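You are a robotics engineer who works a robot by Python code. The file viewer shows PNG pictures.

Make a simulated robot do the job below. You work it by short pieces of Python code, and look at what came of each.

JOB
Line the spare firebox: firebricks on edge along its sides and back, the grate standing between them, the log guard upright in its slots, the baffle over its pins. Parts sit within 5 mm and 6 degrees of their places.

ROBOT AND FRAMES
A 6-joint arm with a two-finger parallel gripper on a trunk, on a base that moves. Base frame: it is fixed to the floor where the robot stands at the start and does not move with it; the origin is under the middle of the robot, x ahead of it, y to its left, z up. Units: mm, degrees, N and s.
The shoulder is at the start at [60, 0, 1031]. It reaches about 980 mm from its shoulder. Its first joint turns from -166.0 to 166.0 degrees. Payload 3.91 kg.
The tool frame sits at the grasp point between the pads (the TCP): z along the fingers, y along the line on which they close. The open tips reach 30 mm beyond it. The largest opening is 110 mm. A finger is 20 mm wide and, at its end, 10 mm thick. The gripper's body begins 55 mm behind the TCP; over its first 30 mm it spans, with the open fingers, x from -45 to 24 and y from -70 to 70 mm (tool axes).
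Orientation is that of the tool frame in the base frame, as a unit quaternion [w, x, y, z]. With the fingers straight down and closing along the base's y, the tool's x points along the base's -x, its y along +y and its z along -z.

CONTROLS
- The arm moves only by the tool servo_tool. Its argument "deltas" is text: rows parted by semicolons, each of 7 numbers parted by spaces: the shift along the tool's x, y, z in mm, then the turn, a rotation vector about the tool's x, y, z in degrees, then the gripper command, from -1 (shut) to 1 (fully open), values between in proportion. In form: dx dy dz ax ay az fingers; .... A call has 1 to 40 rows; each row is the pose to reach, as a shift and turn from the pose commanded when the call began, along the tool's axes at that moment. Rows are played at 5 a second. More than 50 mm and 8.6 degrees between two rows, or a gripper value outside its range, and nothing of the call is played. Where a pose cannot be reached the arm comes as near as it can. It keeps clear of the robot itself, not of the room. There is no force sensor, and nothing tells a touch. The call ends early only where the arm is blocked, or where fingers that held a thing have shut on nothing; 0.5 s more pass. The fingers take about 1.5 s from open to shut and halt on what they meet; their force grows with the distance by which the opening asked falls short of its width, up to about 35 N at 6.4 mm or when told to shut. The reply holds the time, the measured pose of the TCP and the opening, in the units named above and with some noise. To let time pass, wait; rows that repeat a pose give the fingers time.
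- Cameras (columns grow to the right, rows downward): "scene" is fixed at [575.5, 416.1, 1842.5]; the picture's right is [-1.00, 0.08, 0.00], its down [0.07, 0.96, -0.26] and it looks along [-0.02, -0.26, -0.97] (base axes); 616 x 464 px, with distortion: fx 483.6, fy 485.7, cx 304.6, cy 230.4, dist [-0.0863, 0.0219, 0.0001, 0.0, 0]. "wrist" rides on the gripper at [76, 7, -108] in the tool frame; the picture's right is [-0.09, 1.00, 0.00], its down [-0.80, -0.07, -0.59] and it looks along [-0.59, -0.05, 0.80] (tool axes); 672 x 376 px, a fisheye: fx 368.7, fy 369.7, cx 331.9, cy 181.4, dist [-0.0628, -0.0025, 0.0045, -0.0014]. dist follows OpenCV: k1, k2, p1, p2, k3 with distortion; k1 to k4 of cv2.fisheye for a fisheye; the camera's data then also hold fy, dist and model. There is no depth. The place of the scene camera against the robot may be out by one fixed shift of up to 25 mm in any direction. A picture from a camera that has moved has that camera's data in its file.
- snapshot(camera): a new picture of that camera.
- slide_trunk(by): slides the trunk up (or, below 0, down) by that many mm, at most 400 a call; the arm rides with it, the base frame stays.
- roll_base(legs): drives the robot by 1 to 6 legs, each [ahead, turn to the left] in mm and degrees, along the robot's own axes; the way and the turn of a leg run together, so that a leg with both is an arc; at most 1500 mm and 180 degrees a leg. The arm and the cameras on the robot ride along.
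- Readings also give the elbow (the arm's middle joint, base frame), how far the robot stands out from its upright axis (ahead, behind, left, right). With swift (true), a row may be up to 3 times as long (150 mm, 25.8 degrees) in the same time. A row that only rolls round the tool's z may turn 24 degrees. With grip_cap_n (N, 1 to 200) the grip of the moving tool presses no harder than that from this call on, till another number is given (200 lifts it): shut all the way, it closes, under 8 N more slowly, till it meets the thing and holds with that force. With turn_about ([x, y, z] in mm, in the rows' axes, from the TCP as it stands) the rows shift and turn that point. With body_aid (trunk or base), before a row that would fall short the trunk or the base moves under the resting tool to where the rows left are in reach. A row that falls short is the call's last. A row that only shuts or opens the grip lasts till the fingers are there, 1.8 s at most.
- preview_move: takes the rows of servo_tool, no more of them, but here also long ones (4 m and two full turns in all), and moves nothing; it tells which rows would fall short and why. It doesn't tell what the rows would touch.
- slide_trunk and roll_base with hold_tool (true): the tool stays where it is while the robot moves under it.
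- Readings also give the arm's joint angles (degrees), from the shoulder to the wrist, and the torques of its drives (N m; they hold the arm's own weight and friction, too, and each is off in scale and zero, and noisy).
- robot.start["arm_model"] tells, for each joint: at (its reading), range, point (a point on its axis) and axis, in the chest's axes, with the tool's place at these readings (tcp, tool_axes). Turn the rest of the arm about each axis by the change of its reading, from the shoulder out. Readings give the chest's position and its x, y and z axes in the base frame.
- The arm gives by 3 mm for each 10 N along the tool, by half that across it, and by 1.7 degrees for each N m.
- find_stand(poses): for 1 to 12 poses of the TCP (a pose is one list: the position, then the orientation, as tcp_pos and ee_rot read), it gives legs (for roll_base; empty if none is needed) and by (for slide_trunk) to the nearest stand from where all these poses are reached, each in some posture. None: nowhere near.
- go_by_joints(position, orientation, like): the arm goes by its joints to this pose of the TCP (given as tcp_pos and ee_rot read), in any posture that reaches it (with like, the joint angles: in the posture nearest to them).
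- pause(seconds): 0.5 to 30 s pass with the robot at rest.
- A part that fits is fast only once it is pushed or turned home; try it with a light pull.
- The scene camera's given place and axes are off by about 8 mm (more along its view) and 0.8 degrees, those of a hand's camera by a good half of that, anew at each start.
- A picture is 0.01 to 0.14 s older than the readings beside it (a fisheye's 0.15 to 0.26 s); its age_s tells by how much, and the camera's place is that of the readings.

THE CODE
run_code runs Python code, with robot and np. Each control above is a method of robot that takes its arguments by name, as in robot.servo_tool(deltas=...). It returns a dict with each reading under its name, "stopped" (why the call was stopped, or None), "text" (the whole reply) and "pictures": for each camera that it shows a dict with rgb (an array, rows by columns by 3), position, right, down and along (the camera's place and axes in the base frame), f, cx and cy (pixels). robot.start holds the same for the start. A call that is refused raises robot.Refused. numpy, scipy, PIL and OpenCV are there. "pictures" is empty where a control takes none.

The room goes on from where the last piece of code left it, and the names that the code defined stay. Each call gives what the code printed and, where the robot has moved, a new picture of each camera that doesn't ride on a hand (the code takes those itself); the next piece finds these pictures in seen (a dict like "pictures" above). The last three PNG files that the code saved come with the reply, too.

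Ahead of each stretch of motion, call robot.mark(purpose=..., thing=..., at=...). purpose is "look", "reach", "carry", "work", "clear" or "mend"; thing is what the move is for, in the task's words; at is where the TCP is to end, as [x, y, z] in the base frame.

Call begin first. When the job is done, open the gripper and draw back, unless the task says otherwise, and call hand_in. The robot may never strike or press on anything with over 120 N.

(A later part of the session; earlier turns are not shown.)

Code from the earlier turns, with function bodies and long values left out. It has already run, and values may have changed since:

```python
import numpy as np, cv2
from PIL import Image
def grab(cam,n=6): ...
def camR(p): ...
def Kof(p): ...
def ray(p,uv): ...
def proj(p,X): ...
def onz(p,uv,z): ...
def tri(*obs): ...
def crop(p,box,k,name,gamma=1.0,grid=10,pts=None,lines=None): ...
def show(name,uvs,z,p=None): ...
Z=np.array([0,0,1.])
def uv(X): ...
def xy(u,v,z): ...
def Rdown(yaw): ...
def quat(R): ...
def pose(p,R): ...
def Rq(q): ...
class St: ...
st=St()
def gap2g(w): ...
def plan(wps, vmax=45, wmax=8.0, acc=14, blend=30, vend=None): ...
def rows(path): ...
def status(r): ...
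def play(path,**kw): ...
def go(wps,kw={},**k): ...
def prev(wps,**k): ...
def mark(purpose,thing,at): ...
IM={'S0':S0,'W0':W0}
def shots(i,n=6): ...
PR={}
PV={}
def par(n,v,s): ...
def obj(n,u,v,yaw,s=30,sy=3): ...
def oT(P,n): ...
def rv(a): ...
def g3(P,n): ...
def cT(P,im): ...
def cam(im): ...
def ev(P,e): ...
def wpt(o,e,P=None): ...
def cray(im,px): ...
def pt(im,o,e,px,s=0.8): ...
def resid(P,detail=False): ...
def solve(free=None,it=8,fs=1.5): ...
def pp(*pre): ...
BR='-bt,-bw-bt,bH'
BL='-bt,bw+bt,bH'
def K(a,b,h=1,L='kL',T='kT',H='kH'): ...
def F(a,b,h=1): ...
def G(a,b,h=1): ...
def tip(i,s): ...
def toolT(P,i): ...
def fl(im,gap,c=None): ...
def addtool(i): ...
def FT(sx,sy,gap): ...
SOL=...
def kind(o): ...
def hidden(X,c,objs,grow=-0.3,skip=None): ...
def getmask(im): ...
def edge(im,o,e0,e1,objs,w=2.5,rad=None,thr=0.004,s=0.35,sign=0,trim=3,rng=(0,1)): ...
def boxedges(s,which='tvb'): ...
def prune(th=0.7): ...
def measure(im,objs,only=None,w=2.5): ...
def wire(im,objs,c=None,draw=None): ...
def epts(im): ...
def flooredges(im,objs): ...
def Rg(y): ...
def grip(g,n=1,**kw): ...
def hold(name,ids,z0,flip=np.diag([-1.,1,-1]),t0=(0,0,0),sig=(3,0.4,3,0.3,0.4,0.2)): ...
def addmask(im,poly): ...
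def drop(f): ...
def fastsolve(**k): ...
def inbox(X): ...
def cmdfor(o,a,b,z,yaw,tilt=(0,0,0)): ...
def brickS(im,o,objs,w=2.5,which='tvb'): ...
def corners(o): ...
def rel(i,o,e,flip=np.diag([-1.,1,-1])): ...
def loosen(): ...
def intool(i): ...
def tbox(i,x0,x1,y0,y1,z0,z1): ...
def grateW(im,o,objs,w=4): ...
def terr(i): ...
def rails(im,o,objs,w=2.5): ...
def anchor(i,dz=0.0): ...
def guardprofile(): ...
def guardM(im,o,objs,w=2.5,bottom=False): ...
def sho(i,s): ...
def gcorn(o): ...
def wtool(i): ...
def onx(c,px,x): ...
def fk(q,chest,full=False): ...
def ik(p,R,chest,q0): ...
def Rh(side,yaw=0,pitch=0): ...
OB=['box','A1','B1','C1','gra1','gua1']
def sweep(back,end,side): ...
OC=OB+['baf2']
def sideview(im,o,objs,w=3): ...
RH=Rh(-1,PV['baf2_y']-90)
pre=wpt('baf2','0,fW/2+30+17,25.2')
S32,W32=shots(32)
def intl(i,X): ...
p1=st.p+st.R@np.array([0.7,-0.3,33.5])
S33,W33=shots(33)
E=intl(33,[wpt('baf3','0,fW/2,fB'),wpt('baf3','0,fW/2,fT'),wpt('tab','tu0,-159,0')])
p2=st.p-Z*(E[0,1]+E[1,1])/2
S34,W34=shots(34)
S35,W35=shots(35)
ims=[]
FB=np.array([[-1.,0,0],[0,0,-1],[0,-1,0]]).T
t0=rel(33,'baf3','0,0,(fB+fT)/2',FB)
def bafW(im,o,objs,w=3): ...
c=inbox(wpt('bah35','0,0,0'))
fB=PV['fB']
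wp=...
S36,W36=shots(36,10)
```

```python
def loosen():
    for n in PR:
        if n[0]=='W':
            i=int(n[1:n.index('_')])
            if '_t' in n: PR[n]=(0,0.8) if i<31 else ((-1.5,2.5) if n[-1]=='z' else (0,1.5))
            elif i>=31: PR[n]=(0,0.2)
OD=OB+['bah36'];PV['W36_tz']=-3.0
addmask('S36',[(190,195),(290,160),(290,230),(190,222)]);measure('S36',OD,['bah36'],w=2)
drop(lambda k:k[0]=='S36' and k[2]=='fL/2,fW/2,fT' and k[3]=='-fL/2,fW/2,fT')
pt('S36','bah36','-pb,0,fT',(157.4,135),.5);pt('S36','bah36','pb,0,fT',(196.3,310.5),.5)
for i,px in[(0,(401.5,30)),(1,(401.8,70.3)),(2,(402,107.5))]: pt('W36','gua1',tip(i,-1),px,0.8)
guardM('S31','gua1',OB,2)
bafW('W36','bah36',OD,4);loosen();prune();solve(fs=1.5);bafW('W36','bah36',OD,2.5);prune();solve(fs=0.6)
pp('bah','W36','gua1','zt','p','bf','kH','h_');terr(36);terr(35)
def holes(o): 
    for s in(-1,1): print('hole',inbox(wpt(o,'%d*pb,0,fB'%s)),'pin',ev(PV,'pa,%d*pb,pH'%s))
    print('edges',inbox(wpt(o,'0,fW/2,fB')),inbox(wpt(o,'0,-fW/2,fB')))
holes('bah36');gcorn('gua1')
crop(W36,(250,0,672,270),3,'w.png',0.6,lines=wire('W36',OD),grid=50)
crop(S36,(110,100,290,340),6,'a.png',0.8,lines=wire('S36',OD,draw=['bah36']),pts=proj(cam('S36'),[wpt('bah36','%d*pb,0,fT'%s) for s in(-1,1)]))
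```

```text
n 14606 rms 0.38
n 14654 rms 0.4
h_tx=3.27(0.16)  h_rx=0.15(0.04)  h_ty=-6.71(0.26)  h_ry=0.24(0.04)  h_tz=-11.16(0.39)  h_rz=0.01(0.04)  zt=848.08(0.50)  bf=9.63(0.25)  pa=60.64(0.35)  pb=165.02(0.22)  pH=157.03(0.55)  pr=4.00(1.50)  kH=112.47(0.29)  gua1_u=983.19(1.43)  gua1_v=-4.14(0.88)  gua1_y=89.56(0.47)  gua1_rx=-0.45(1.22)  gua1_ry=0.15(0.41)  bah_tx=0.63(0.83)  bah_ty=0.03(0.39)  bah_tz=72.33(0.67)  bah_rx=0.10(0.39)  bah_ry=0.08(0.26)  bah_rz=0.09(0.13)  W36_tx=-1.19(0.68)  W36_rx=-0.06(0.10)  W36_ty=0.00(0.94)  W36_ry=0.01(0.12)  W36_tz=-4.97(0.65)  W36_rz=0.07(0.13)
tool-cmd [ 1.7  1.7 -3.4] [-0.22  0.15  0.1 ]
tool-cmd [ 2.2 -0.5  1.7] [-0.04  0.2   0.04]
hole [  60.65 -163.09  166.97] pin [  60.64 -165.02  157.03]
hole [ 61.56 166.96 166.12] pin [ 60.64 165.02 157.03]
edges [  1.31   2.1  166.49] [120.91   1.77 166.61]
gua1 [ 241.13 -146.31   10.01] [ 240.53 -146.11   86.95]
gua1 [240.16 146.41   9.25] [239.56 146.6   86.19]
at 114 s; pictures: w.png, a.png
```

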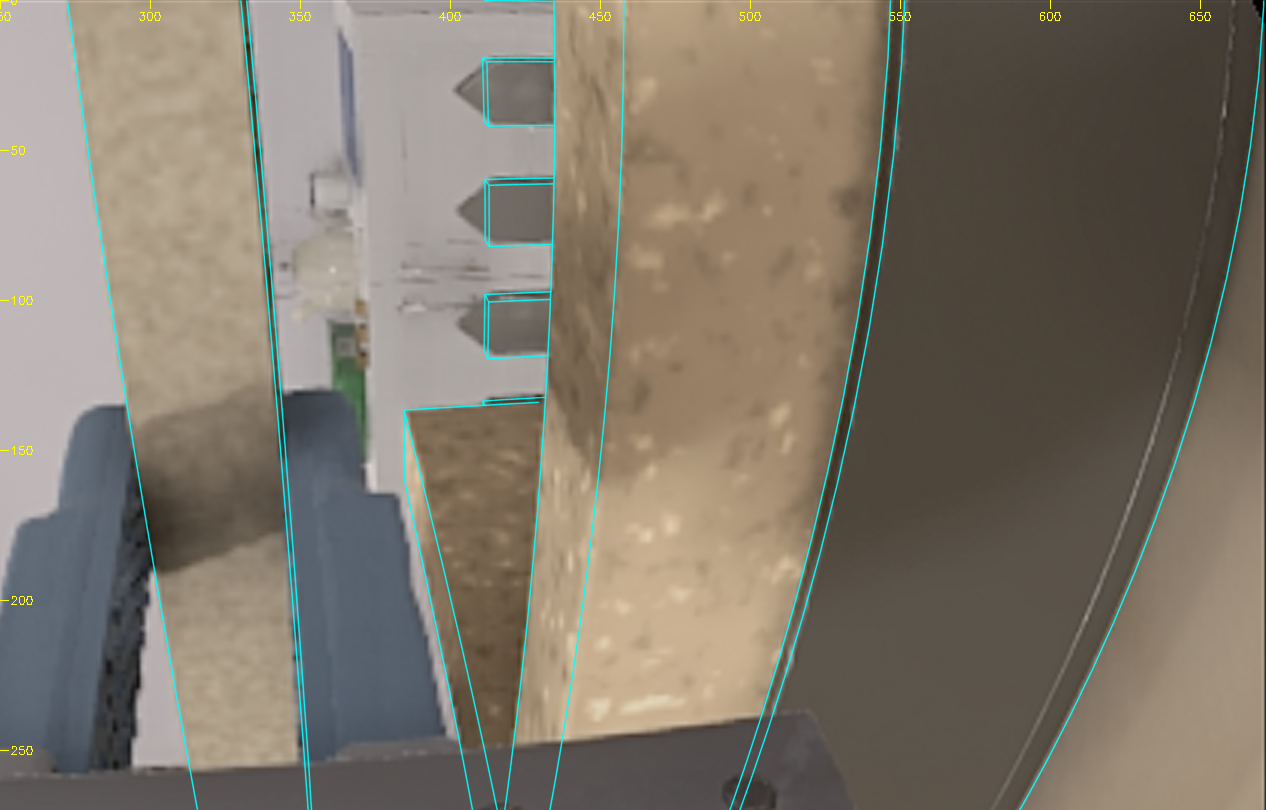

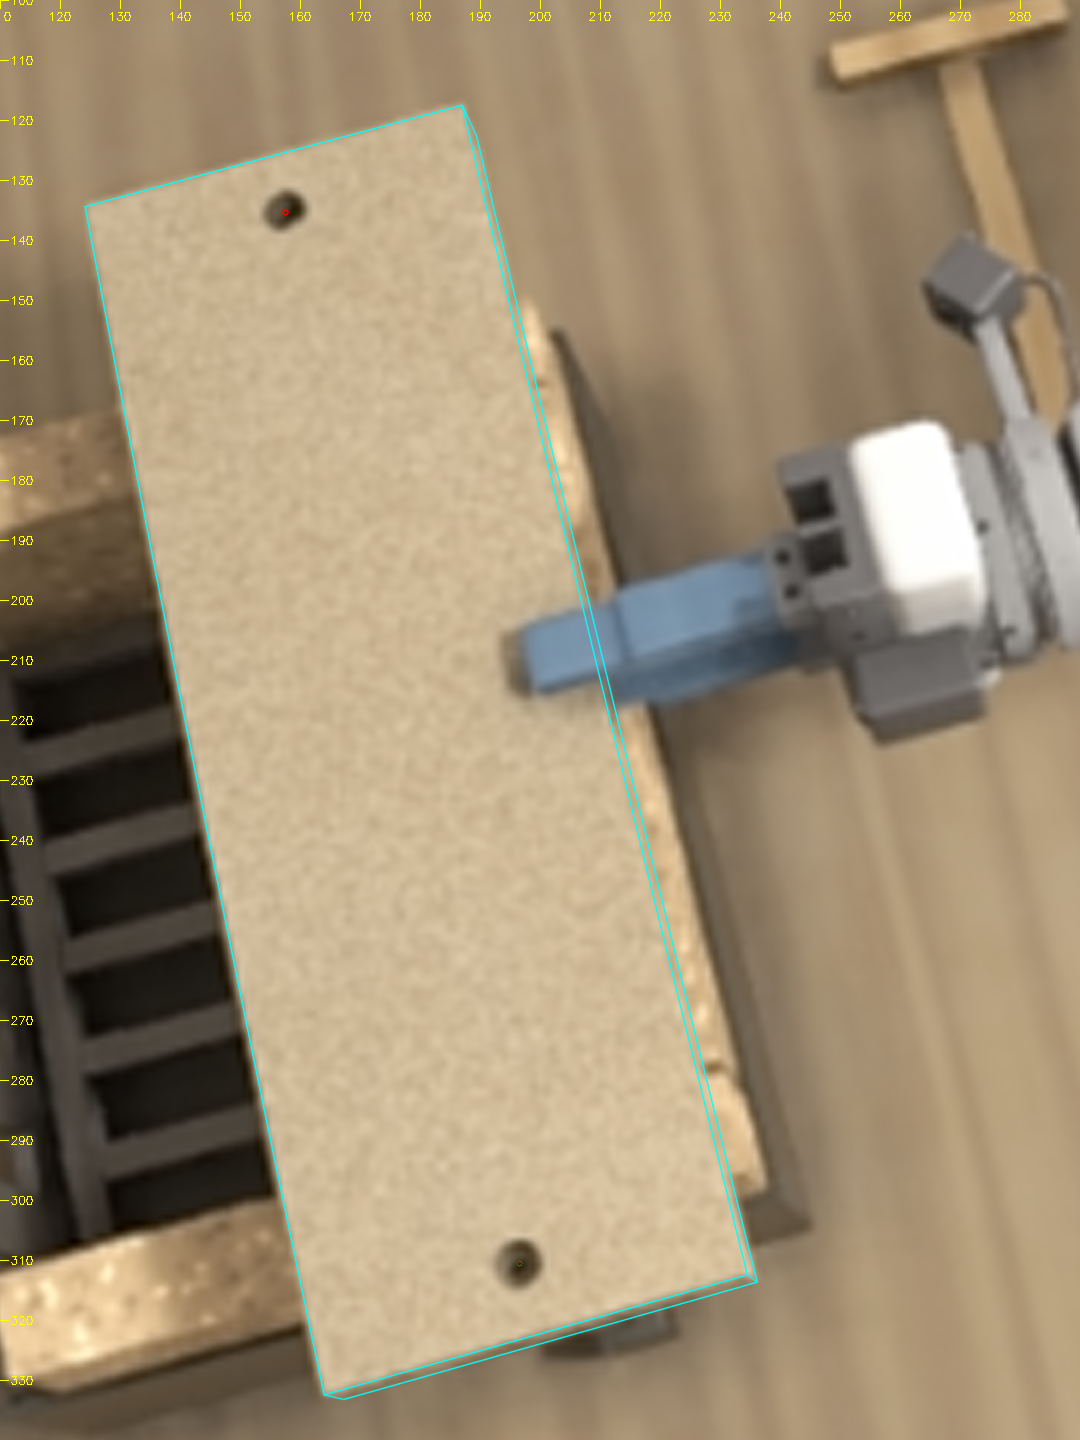

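```python
fB=PV['fB']
wp=[cmdfor('bah36',PV['pa'],0,160-fB,90),cmdfor('bah36',PV['pa'],0,138-fB,90)]
mark('carry','baffle',wpt('box','-12,0,bf+kH+23'))
go(wp,vmax=5,acc=2,blend=2)
S37,W37=shots(37,10);addtool(37);hold('bah',[37],'0,0,(fB+fT)/2',flip=FB)
cT(PV,'W37');PV['W37_tz']=-4.0
OD=OB+['bah37']
crop(W37,(250,0,672,270),3,'w.png',0.6,lines=wire('W37',OD),grid=50)
crop(S37,(110,100,290,340),6,'a.png',0.8)
```

```text
t 116.3 stopped None tcp [714.2, 146.3, 1000.3] uv [ 729.    -2.8 1000.3] err(uvz) [-0.1 -0.3  0.9] rot err [-0.34  0.18  0.1 ] gap 19.9
  q [-9.9, 53.4, 0.0, 89.8, -1.1, -53.2, -89.4] tau [0.29, -30.9, 0.0, -10.48, 0.03, -2.88, 0.06] chest [-132.9, 0.2, 1068.0] base [-133.0, -1.9, 0.4]
cam in cmd tool frame [  75.18    3.85 -106.92] [-27.8  -30.05  91.19]
at 116 s; pictures: scene, w.png, a.png
```

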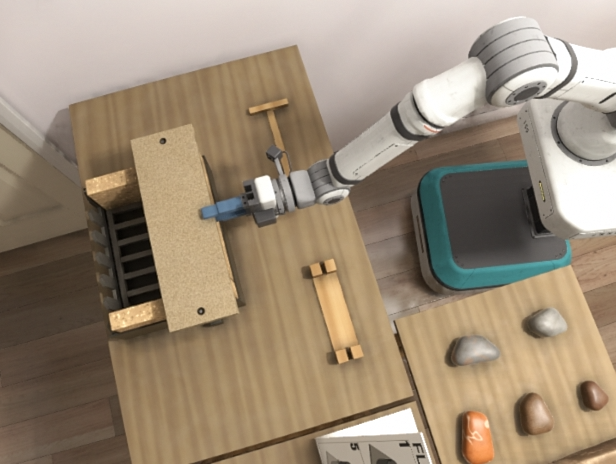

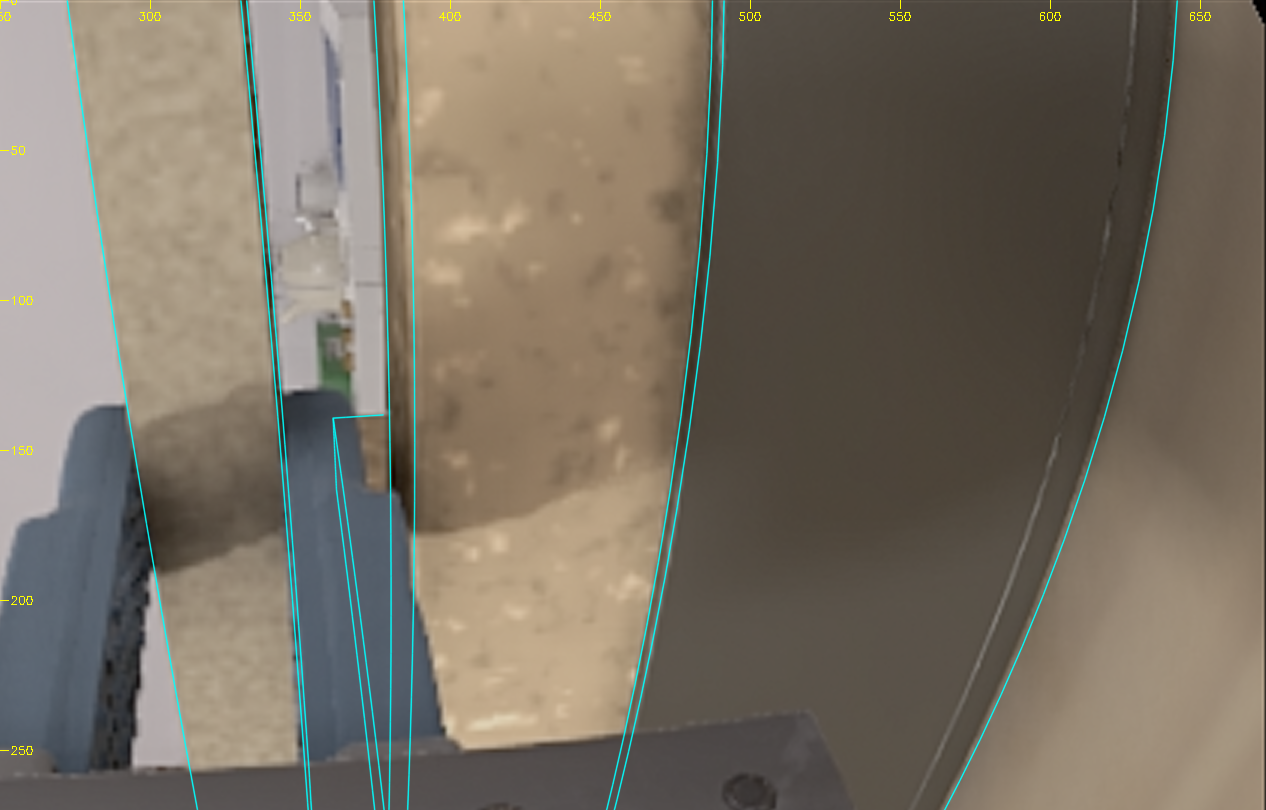

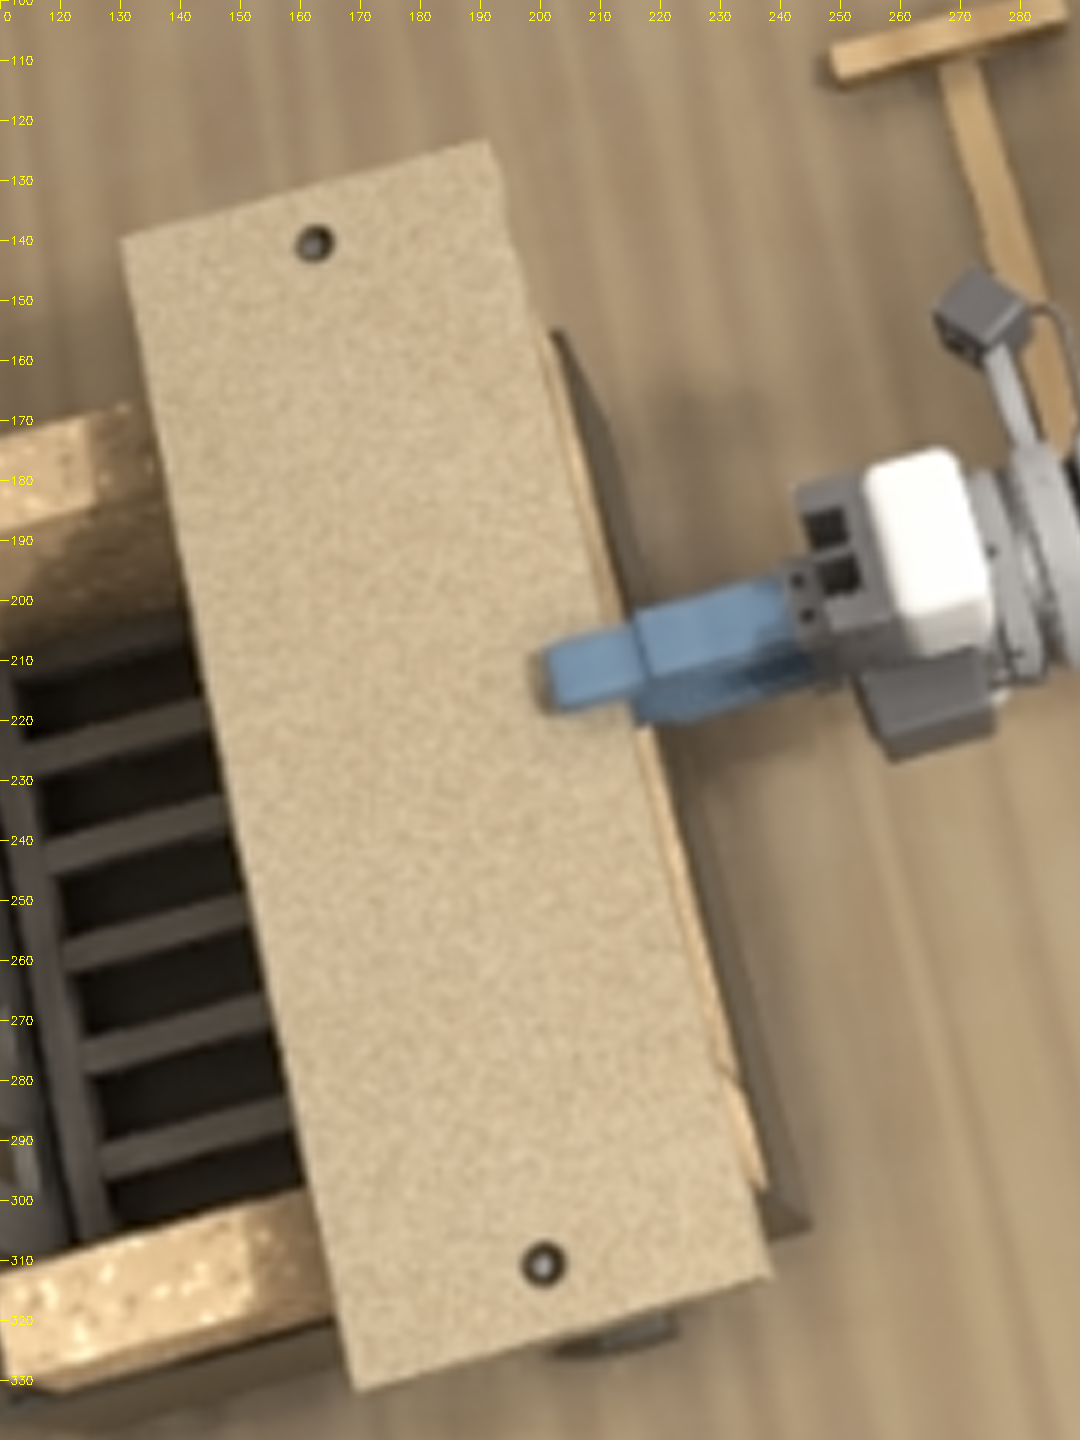

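```python
addmask('S37',[(194,198),(290,160),(290,230),(194,225)]);measure('S37',OD,['bah37'],w=2.5)
drop(lambda k:k[0]=='S37' and k[2]=='fL/2,fW/2,fT' and k[3]=='-fL/2,fW/2,fT')
pt('S37','bah37','-pb,0,fT',(162.5,140.6),.5);pt('S37','bah37','pb,0,fT',(200.6,310.7),.5)
bafW('W37','bah37',OD,3);loosen();prune();solve(fs=0.6);holes('bah37');terr(37)
ZBK=PV['bf']+PV['kH']
def fing(i,G):
    R,t=toolT(PV,i);X=inbox([t+R@[0,G/2,30],t+R@[0,G/2+10,30],t+R@[0,G/2+14.2,2.5]])-[0,0,ZBK];print('finger tip top, tip bottom, step (above brick top)\n',X,'pitch',np.degrees(np.arcsin(-R[2,2])).round(2));return X
fing(37,19.9);print('brick back face',inbox(wpt('B1','0,kT/2,kH')))
th=6.0;hm=(PV['fB']+PV['fT'])/2
def tiltcmd(th,zc):
    t=np.radians(th);return cmdfor('bah37',PV['pa']-hm*np.sin(t),0,zc-hm*np.cos(t),90,tilt=(0,th,0))
zc=ZBK+59.75*np.sin(np.radians(th))+9.9+0.3
wp=[tiltcmd(th,zc)]
mark('carry','baffle',wp[0][0])
go(wp,vmax=4,wmax=1.5,acc=1.5)
S38,W38=shots(38,10);addtool(38);hold('bah',[38],'0,0,(fB+fT)/2',flip=FB)
cT(PV,'W38');PV['W38_tz']=-3.5
OD=OB+['bah38']
crop(W38,(220,0,672,270),3,'w.png',0.6,lines=wire('W38',OD),grid=50)
crop(S38,(110,100,290,340),6,'a.png',0.8)
```

```text
n 14856 rms 0.4
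hole [  58.2  -165.15  139.35] pin [  60.64 -164.99  157.06]
hole [ 59.78 164.82 139.31] pin [ 60.64 164.99 157.06]
edges [ -0.79   0.12 138.87] [118.77  -0.45 139.78]
tool-cmd [ 1.7  1.4 -2. ] [-0.33 -0.01  0.1 ]
finger tip top, tip bottom, step (above brick top)
 [[18.25  0.24 17.2 ]
 [18.26  0.21  7.2 ]
 [-9.24  0.15  2.97]] pitch -0.06
brick back face [  0.7   -0.87 122.18]
t 118.0 stopped None tcp [717.0, 146.6, 999.2] uv [731.8  -3.1 999.2] err(uvz) [ 0.3 -0.4  2.3] rot err [ 0.16 -0.15 -0.21] gap 19.9
  q [-9.9, 51.5, 0.0, 89.5, -1.3, -44.9, -88.9] tau [-0.42, -30.84, 0.04, -10.56, 0.13, -2.84, 0.04] chest [-132.9, 0.2, 1068.1] base [-133.0, -1.9, 0.4]
cam in cmd tool frame [  75.45    4.7  -107.56] [-27.37 -30.13  91.63]
at 118 s; pictures: scene, w.png, a.png
```

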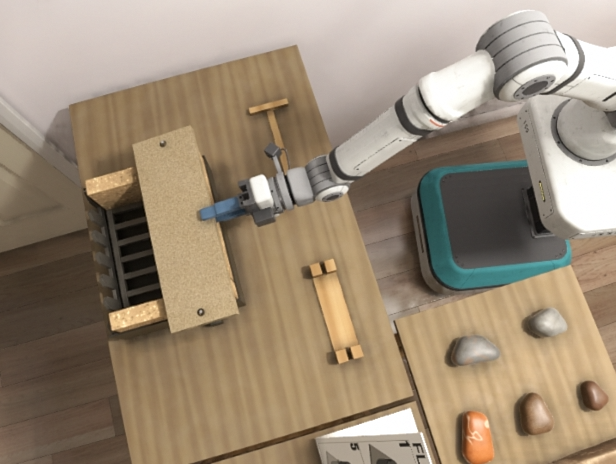

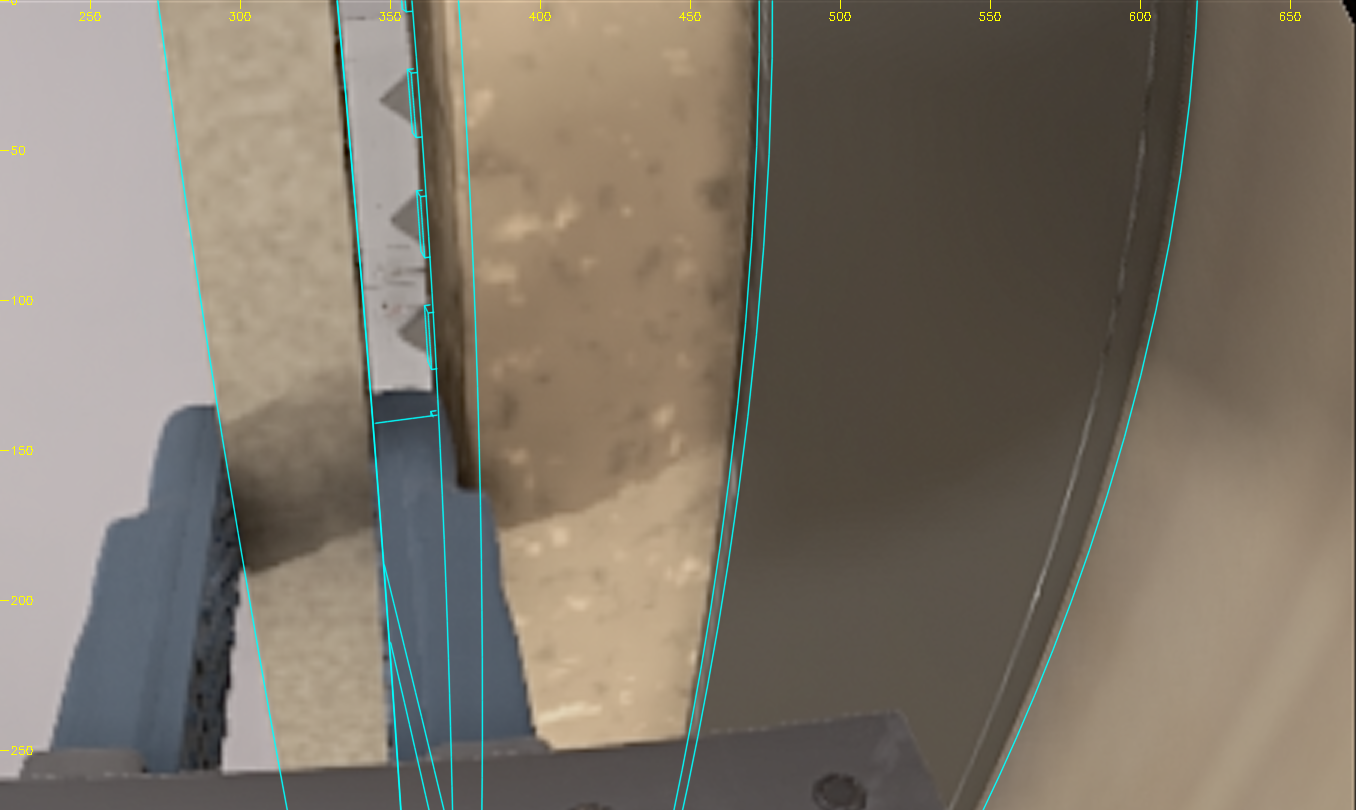

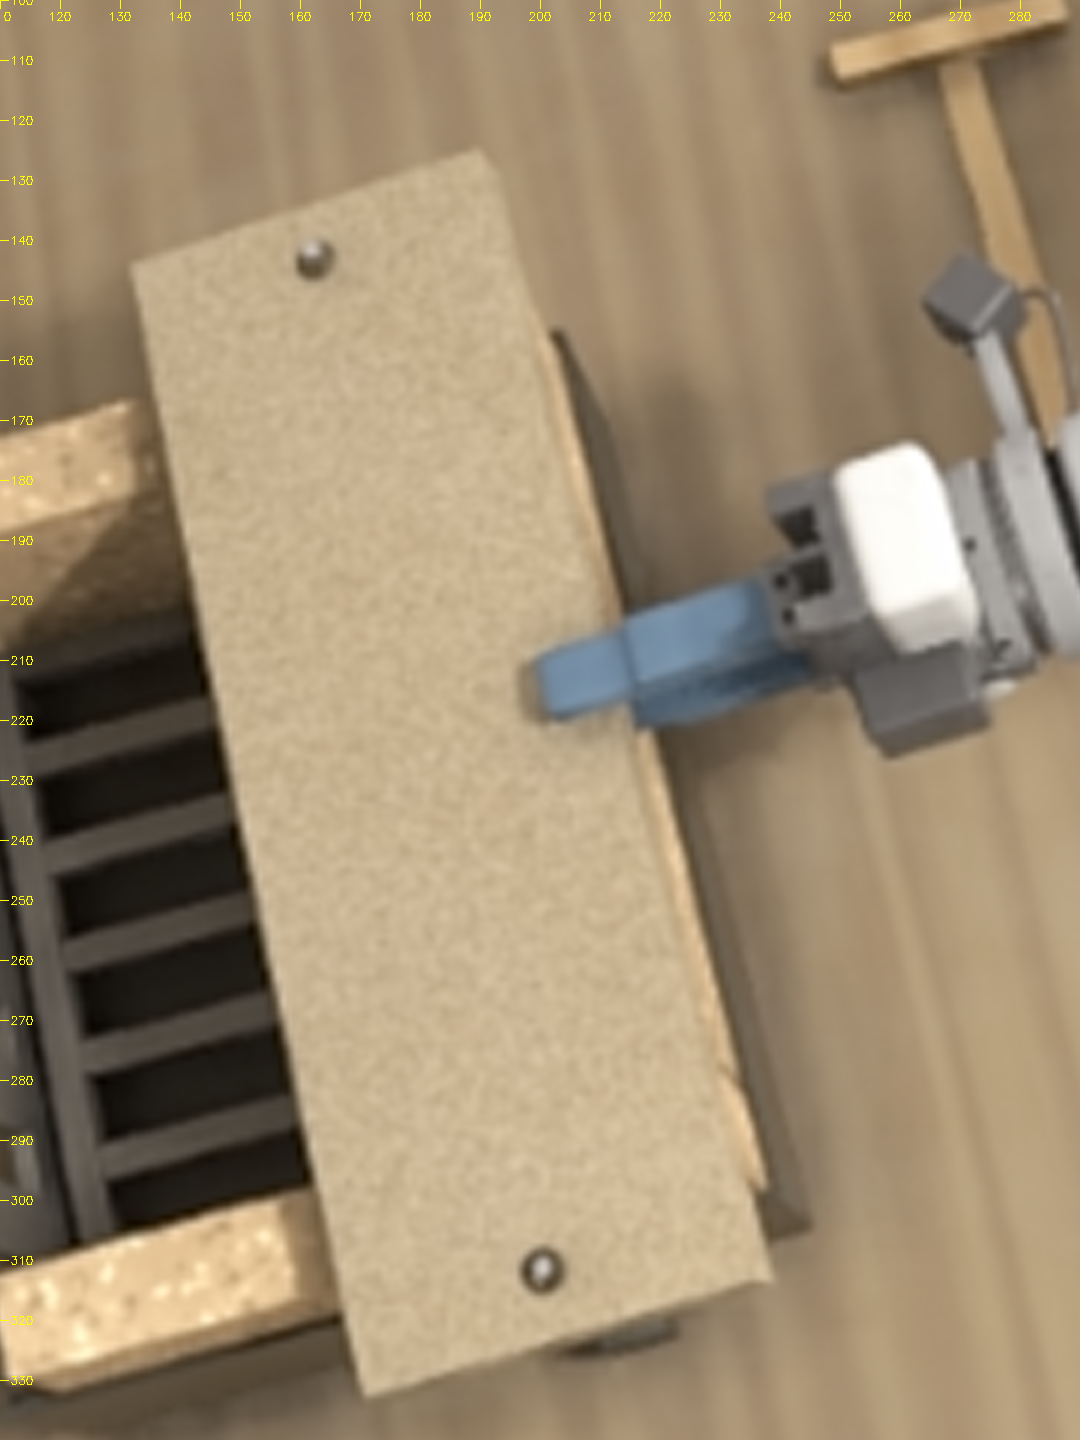

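```python
def backW(im,objs,w=3):
    print(edge(im,'B1','-kL/2,-kT/2,kH','kL/2,-kT/2,kH',objs,w,thr=0.04),edge(im,'box',BR,BL,objs,w,thr=0.015),edge(im,'box','-bt,-bw-bt,0','-bt,bw+bt,0',objs,w,thr=0.02),edge(im,'box','0,-bw,bH','0,bw,bH',objs,w,thr=0.03))
addmask('S38',[(194,198),(290,160),(290,230),(194,225)]);measure('S38',OD,['bah38'],w=2.5)
drop(lambda k:k[0]=='S38' and k[2]=='fL/2,fW/2,fT' and k[3]=='-fL/2,fW/2,fT')
for i,px in[(0,(346.3,33.3)),(1,(350,73)),(2,(353,110))]: pt('W38','gua1',tip(i,-1),px,0.8)
backW('W38',OD);backW('W37',OB+['bah37']);backW('W36',OB+['bah36']);loosen();prune();solve(fs=0.6);holes('bah38');terr(38);terr(37);pp('bah')
ZBK=PV['bf']+PV['kH'];print(ZBK);fing(38,19.9);print('brick back face',inbox(wpt('B1','0,kT/2,kH')))
crop(W38,(320,60,420,200),8,'a.png',0.6,lines=wire('W38',OD,draw=['B1']))
```

```text
41 38 50 73
53 33 51 76
71 38 75 75
n 15361 rms 0.4
hole [  57.96 -164.95  127.89] pin [  60.51 -164.97  156.65]
hole [ 59.73 164.98 130.27] pin [ 60.51 164.97 156.65]
edges [ -0.61   0.29 135.36] [118.29  -0.26 122.81]
tool-cmd [ 0.6  1.2 -1.3] [ 0.09 -0.04 -0.12]
tool-cmd [ 1.2  1.  -1.6] [-0.4   0.11  0.12]
bah_tx=0.11(0.67)  bah_ty=0.18(0.39)  bah_tz=70.83(0.65)  bah_rx=0.34(0.38)  bah_ry=0.42(0.26)  bah_rz=0.21(0.11)
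121.83521964743275
finger tip top, tip bottom, step (above brick top)
 [[ 18.22  -0.02  11.9 ]
 [ 17.12   0.02   1.96]
 [-10.68  -0.03   0.83]] pitch 6.36
brick back face [  0.67  -0.83 121.84]
at 118 s; pictures: a.png
```

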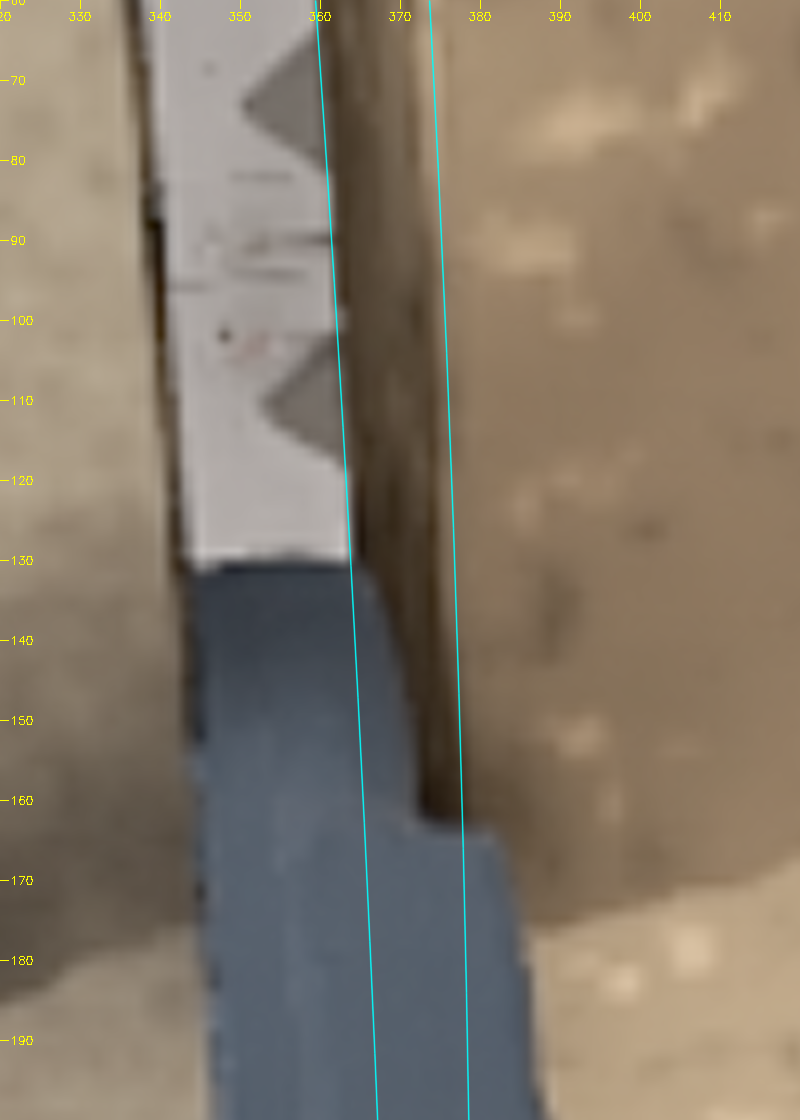

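```python
def tipcmd(i,a,z,phi,G):
    R,t=toolT(PV,i);Rb_,tb=oT(PV,'box');ph0=np.degrees(np.arcsin(-R[2,2]));D=rv((phi-ph0)*Rb_[:,1]);Rn=D@R
    b=inbox(t+R@[0,10,30])[1];tn=tb+Rb_@[a,b,ZBK+z]-Rn@[0,G/2,30]
    cp,cR=IM['W%d'%i]['cmd'];return (cp+tn-t,D@cR,gap2g(G))
path=[tipcmd(38,18.2,12.0,6.4,23.5),tipcmd(38,18.0,11.2,6.8,23.5)]
for a,z,ph,G in[(17.3,11.2,8,27),(16,11.2,10,30.5),(14,11.1,13,34),(12,11,16,34),(10,10.8,19,34),(8,10.6,21.5,34),(6.6,10.5,23.2,34),(6,10.4,24,34)]: path.append(tipcmd(38,a,z,ph,G))
print(robot.preview_move(deltas=rows(path))['text'])
mark('carry','baffle',path[-1][0])
play(path)
S39,W39=shots(39,10);addtool(39)
cT(PV,'W39');PV['W39_tz']=-3.0
crop(W39,(150,0,620,270),3,'w.png',0.6,lines=wire('W39',OB),grid=50)
crop(S39,(110,100,290,340),6,'a.png',0.8)
crop(W39,(270,60,410,200),7,'b.png',0.6)
```

```text
every row is in reach
t 120.5 stopped None tcp [713.1, 146.1, 1012.0] uv [ 727.9   -2.8 1012. ] err(uvz) [ 0.3 -0.1  2.1] rot err [-0.05 -0.03  0.  ] gap 34.7
  q [-9.8, 45.9, 0.0, 86.7, -3.7, -18.6, -86.8] tau [-0.2, -27.04, -0.27, -10.48, 0.16, -1.66, 0.07] chest [-133.0, 0.6, 1066.7] base [-133.0, -1.9, 0.4]
cam in cmd tool frame [  76.1     5.33 -108.13] [-27.67 -30.22  91.46]
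at 121 s; pictures: scene, w.png, a.png, b.png
```

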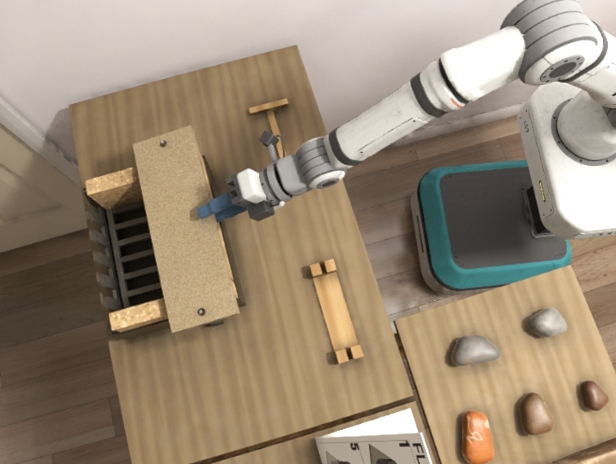

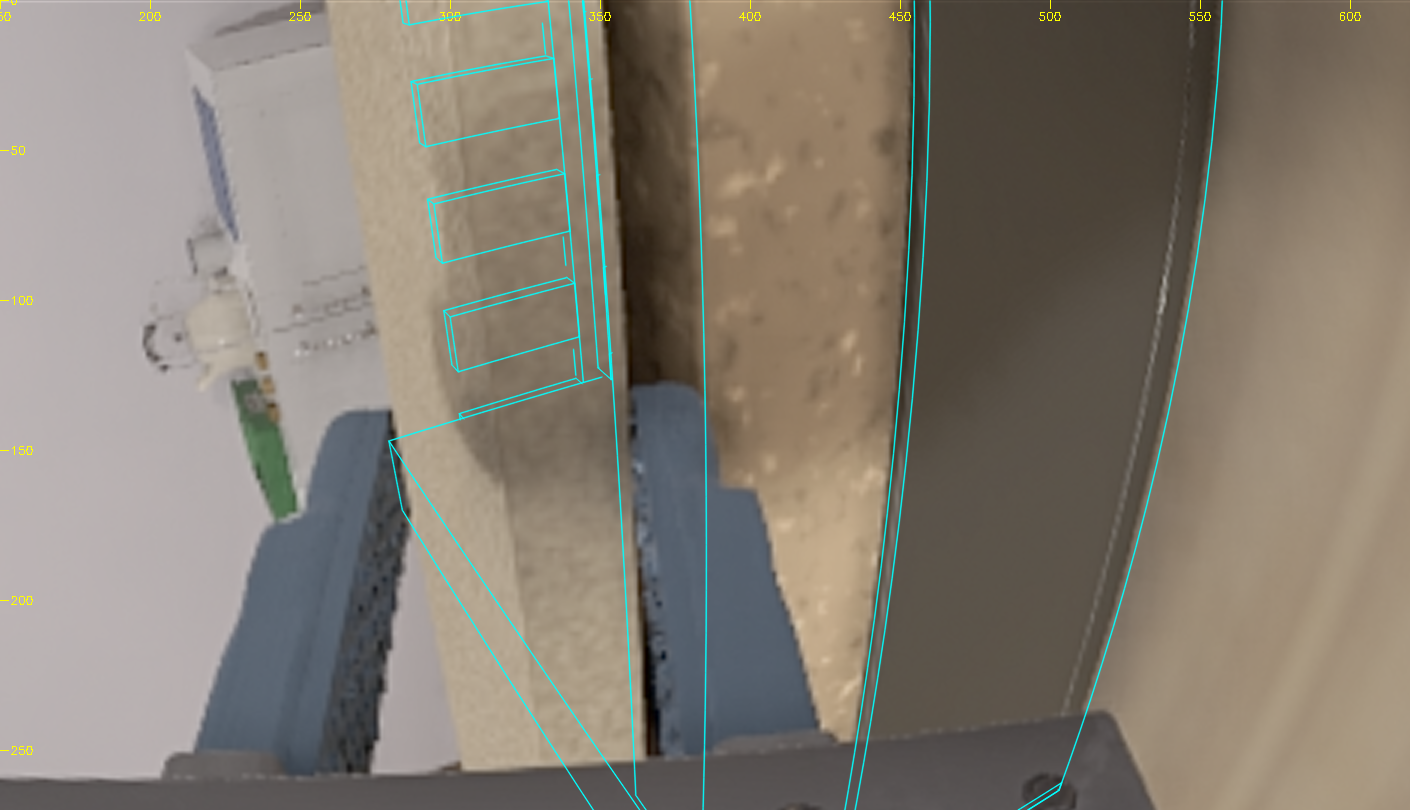

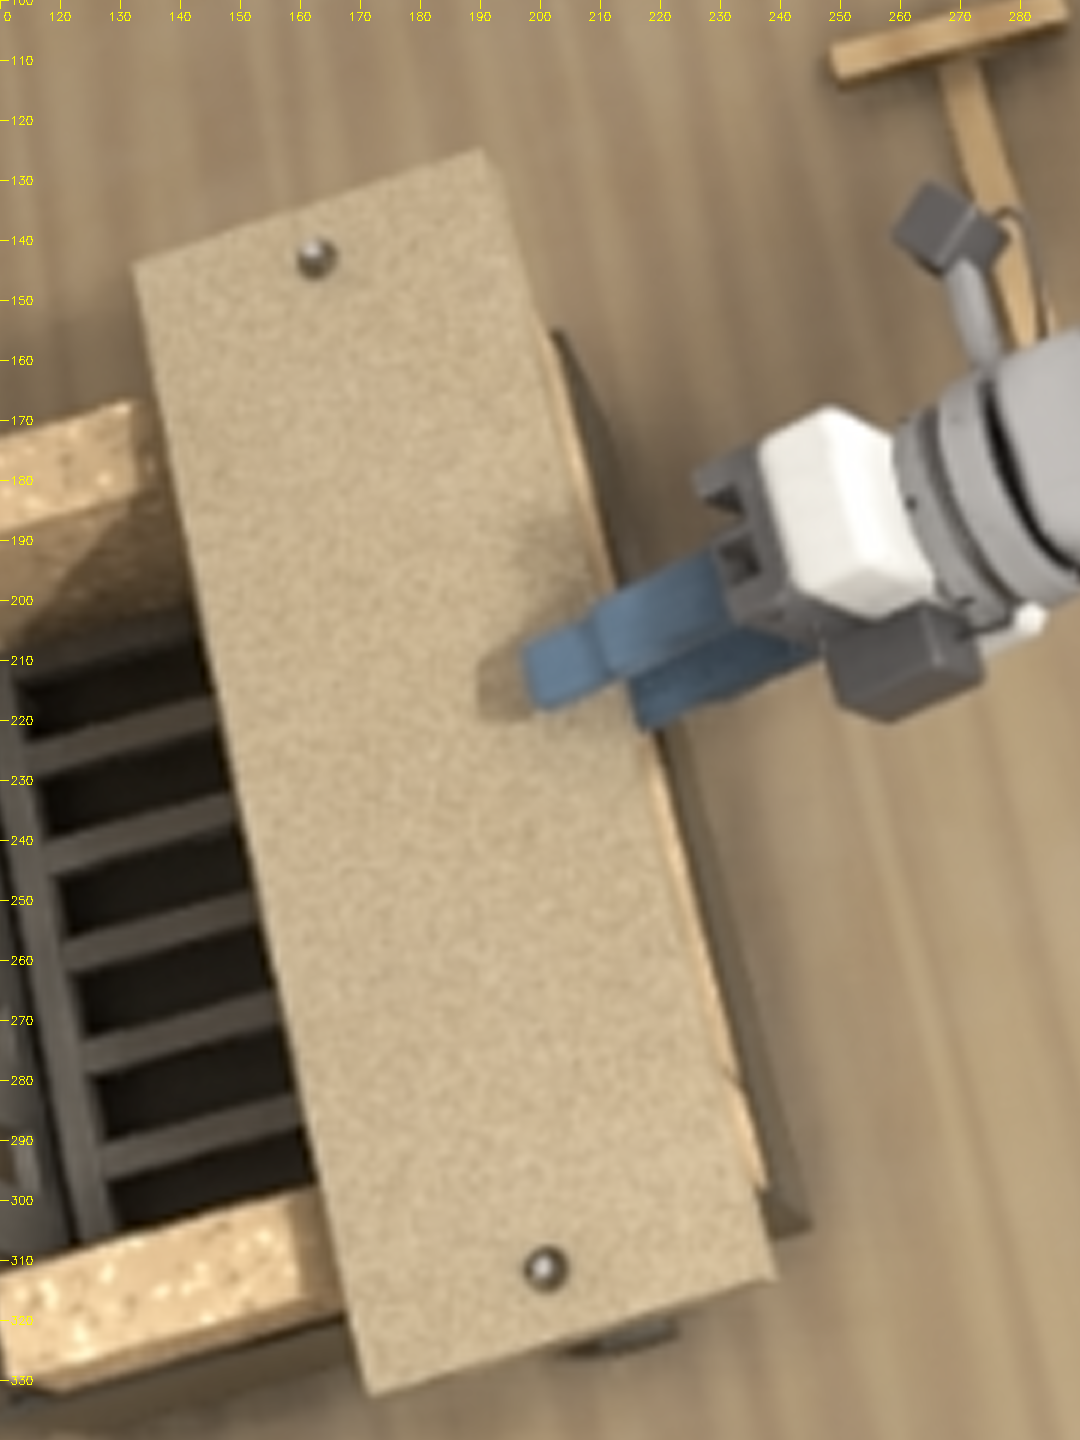

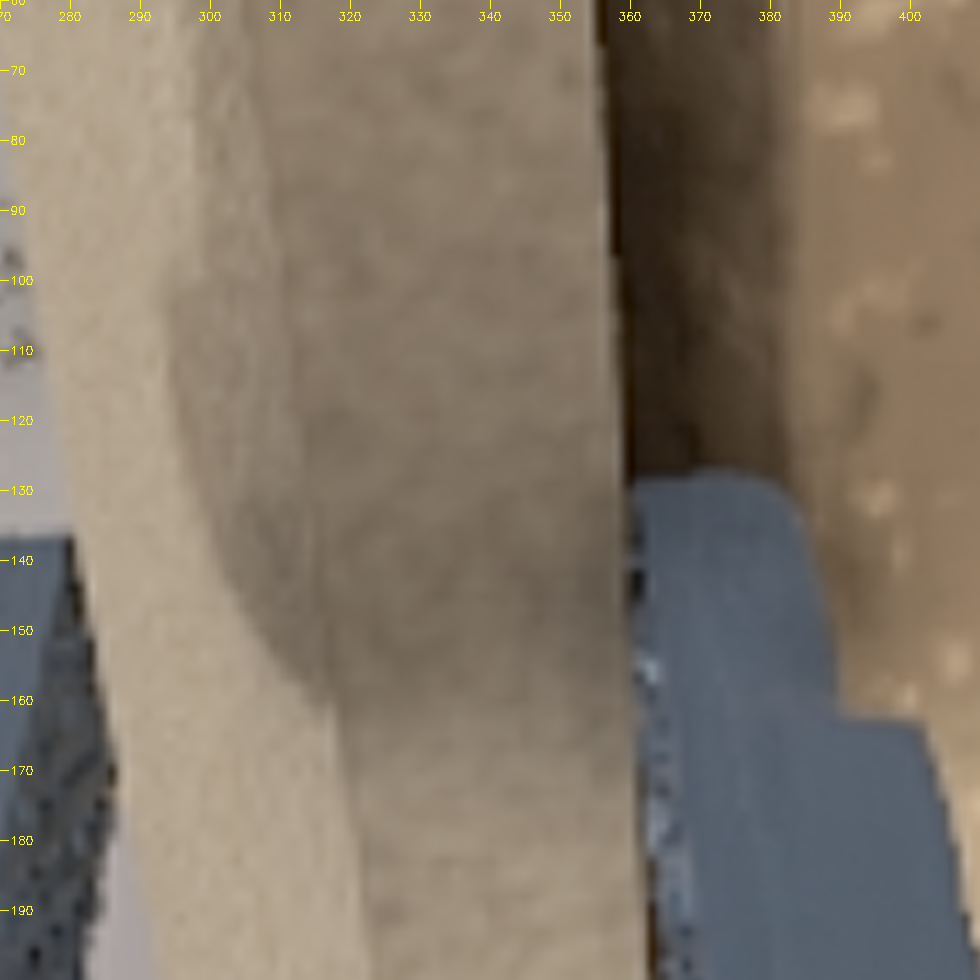

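```python
print(edge('W39','box',BR,BL,OB,3,thr=0.015),edge('W39','box','-bt,-bw-bt,0','-bt,bw+bt,0',OB,3,thr=0.02),edge('W39','box','0,-bw,bH','0,bw,bH',OB,3,thr=0.03))
loosen();prune();solve(fs=0.6);terr(39);X=fing(39,34.5)
assert abs(X[0,0]-6)<3
path=[tipcmd(39,a,z,24,34) for a,z in[((X[0,0]+4)/2,10.4),(3.9,10.2),(3.0,8.6),(2.0,6.3),(1.0,4),(0.1,1.9),(-0.8,0),(-2.5,-1.5),(-7,-2),(-15,-1.5)]]
mark('carry','baffle',path[-1][0])
play(path)
S40,W40=shots(40,8);addtool(40)
crop(S40,(110,100,290,340),6,'a.png',0.8)
```

```text
59 63 77
n 15544 rms 0.4
tool-cmd [-0.2  0.3 -1.6] [-0.13 -0.01  0.15]
finger tip top, tip bottom, step (above brick top)
 [[  5.11  -0.92   9.84]
 [  1.04  -0.93   0.71]
 [-25.78  -1.11   8.06]] pitch 24.02
t 123.7 stopped None tcp [693.7, 141.9, 999.6] uv [708.1  -3.  999.6] err(uvz) [ 0.7 -0.5  1.2] rot err [ 0.22  0.   -0.12] gap 34.2
  q [-9.8, 44.9, 0.0, 91.2, -3.0, -22.3, -87.4] tau [-0.11, -25.01, 0.03, -8.25, 0.01, -1.08, 0.06] chest [-133.0, 0.5, 1066.8] base [-133.0, -1.9, 0.4]
cam in cmd tool frame [  74.97    5.21 -107.64] [-27.51 -30.18  91.48]
at 124 s; pictures: scene, w.png, a.png
```

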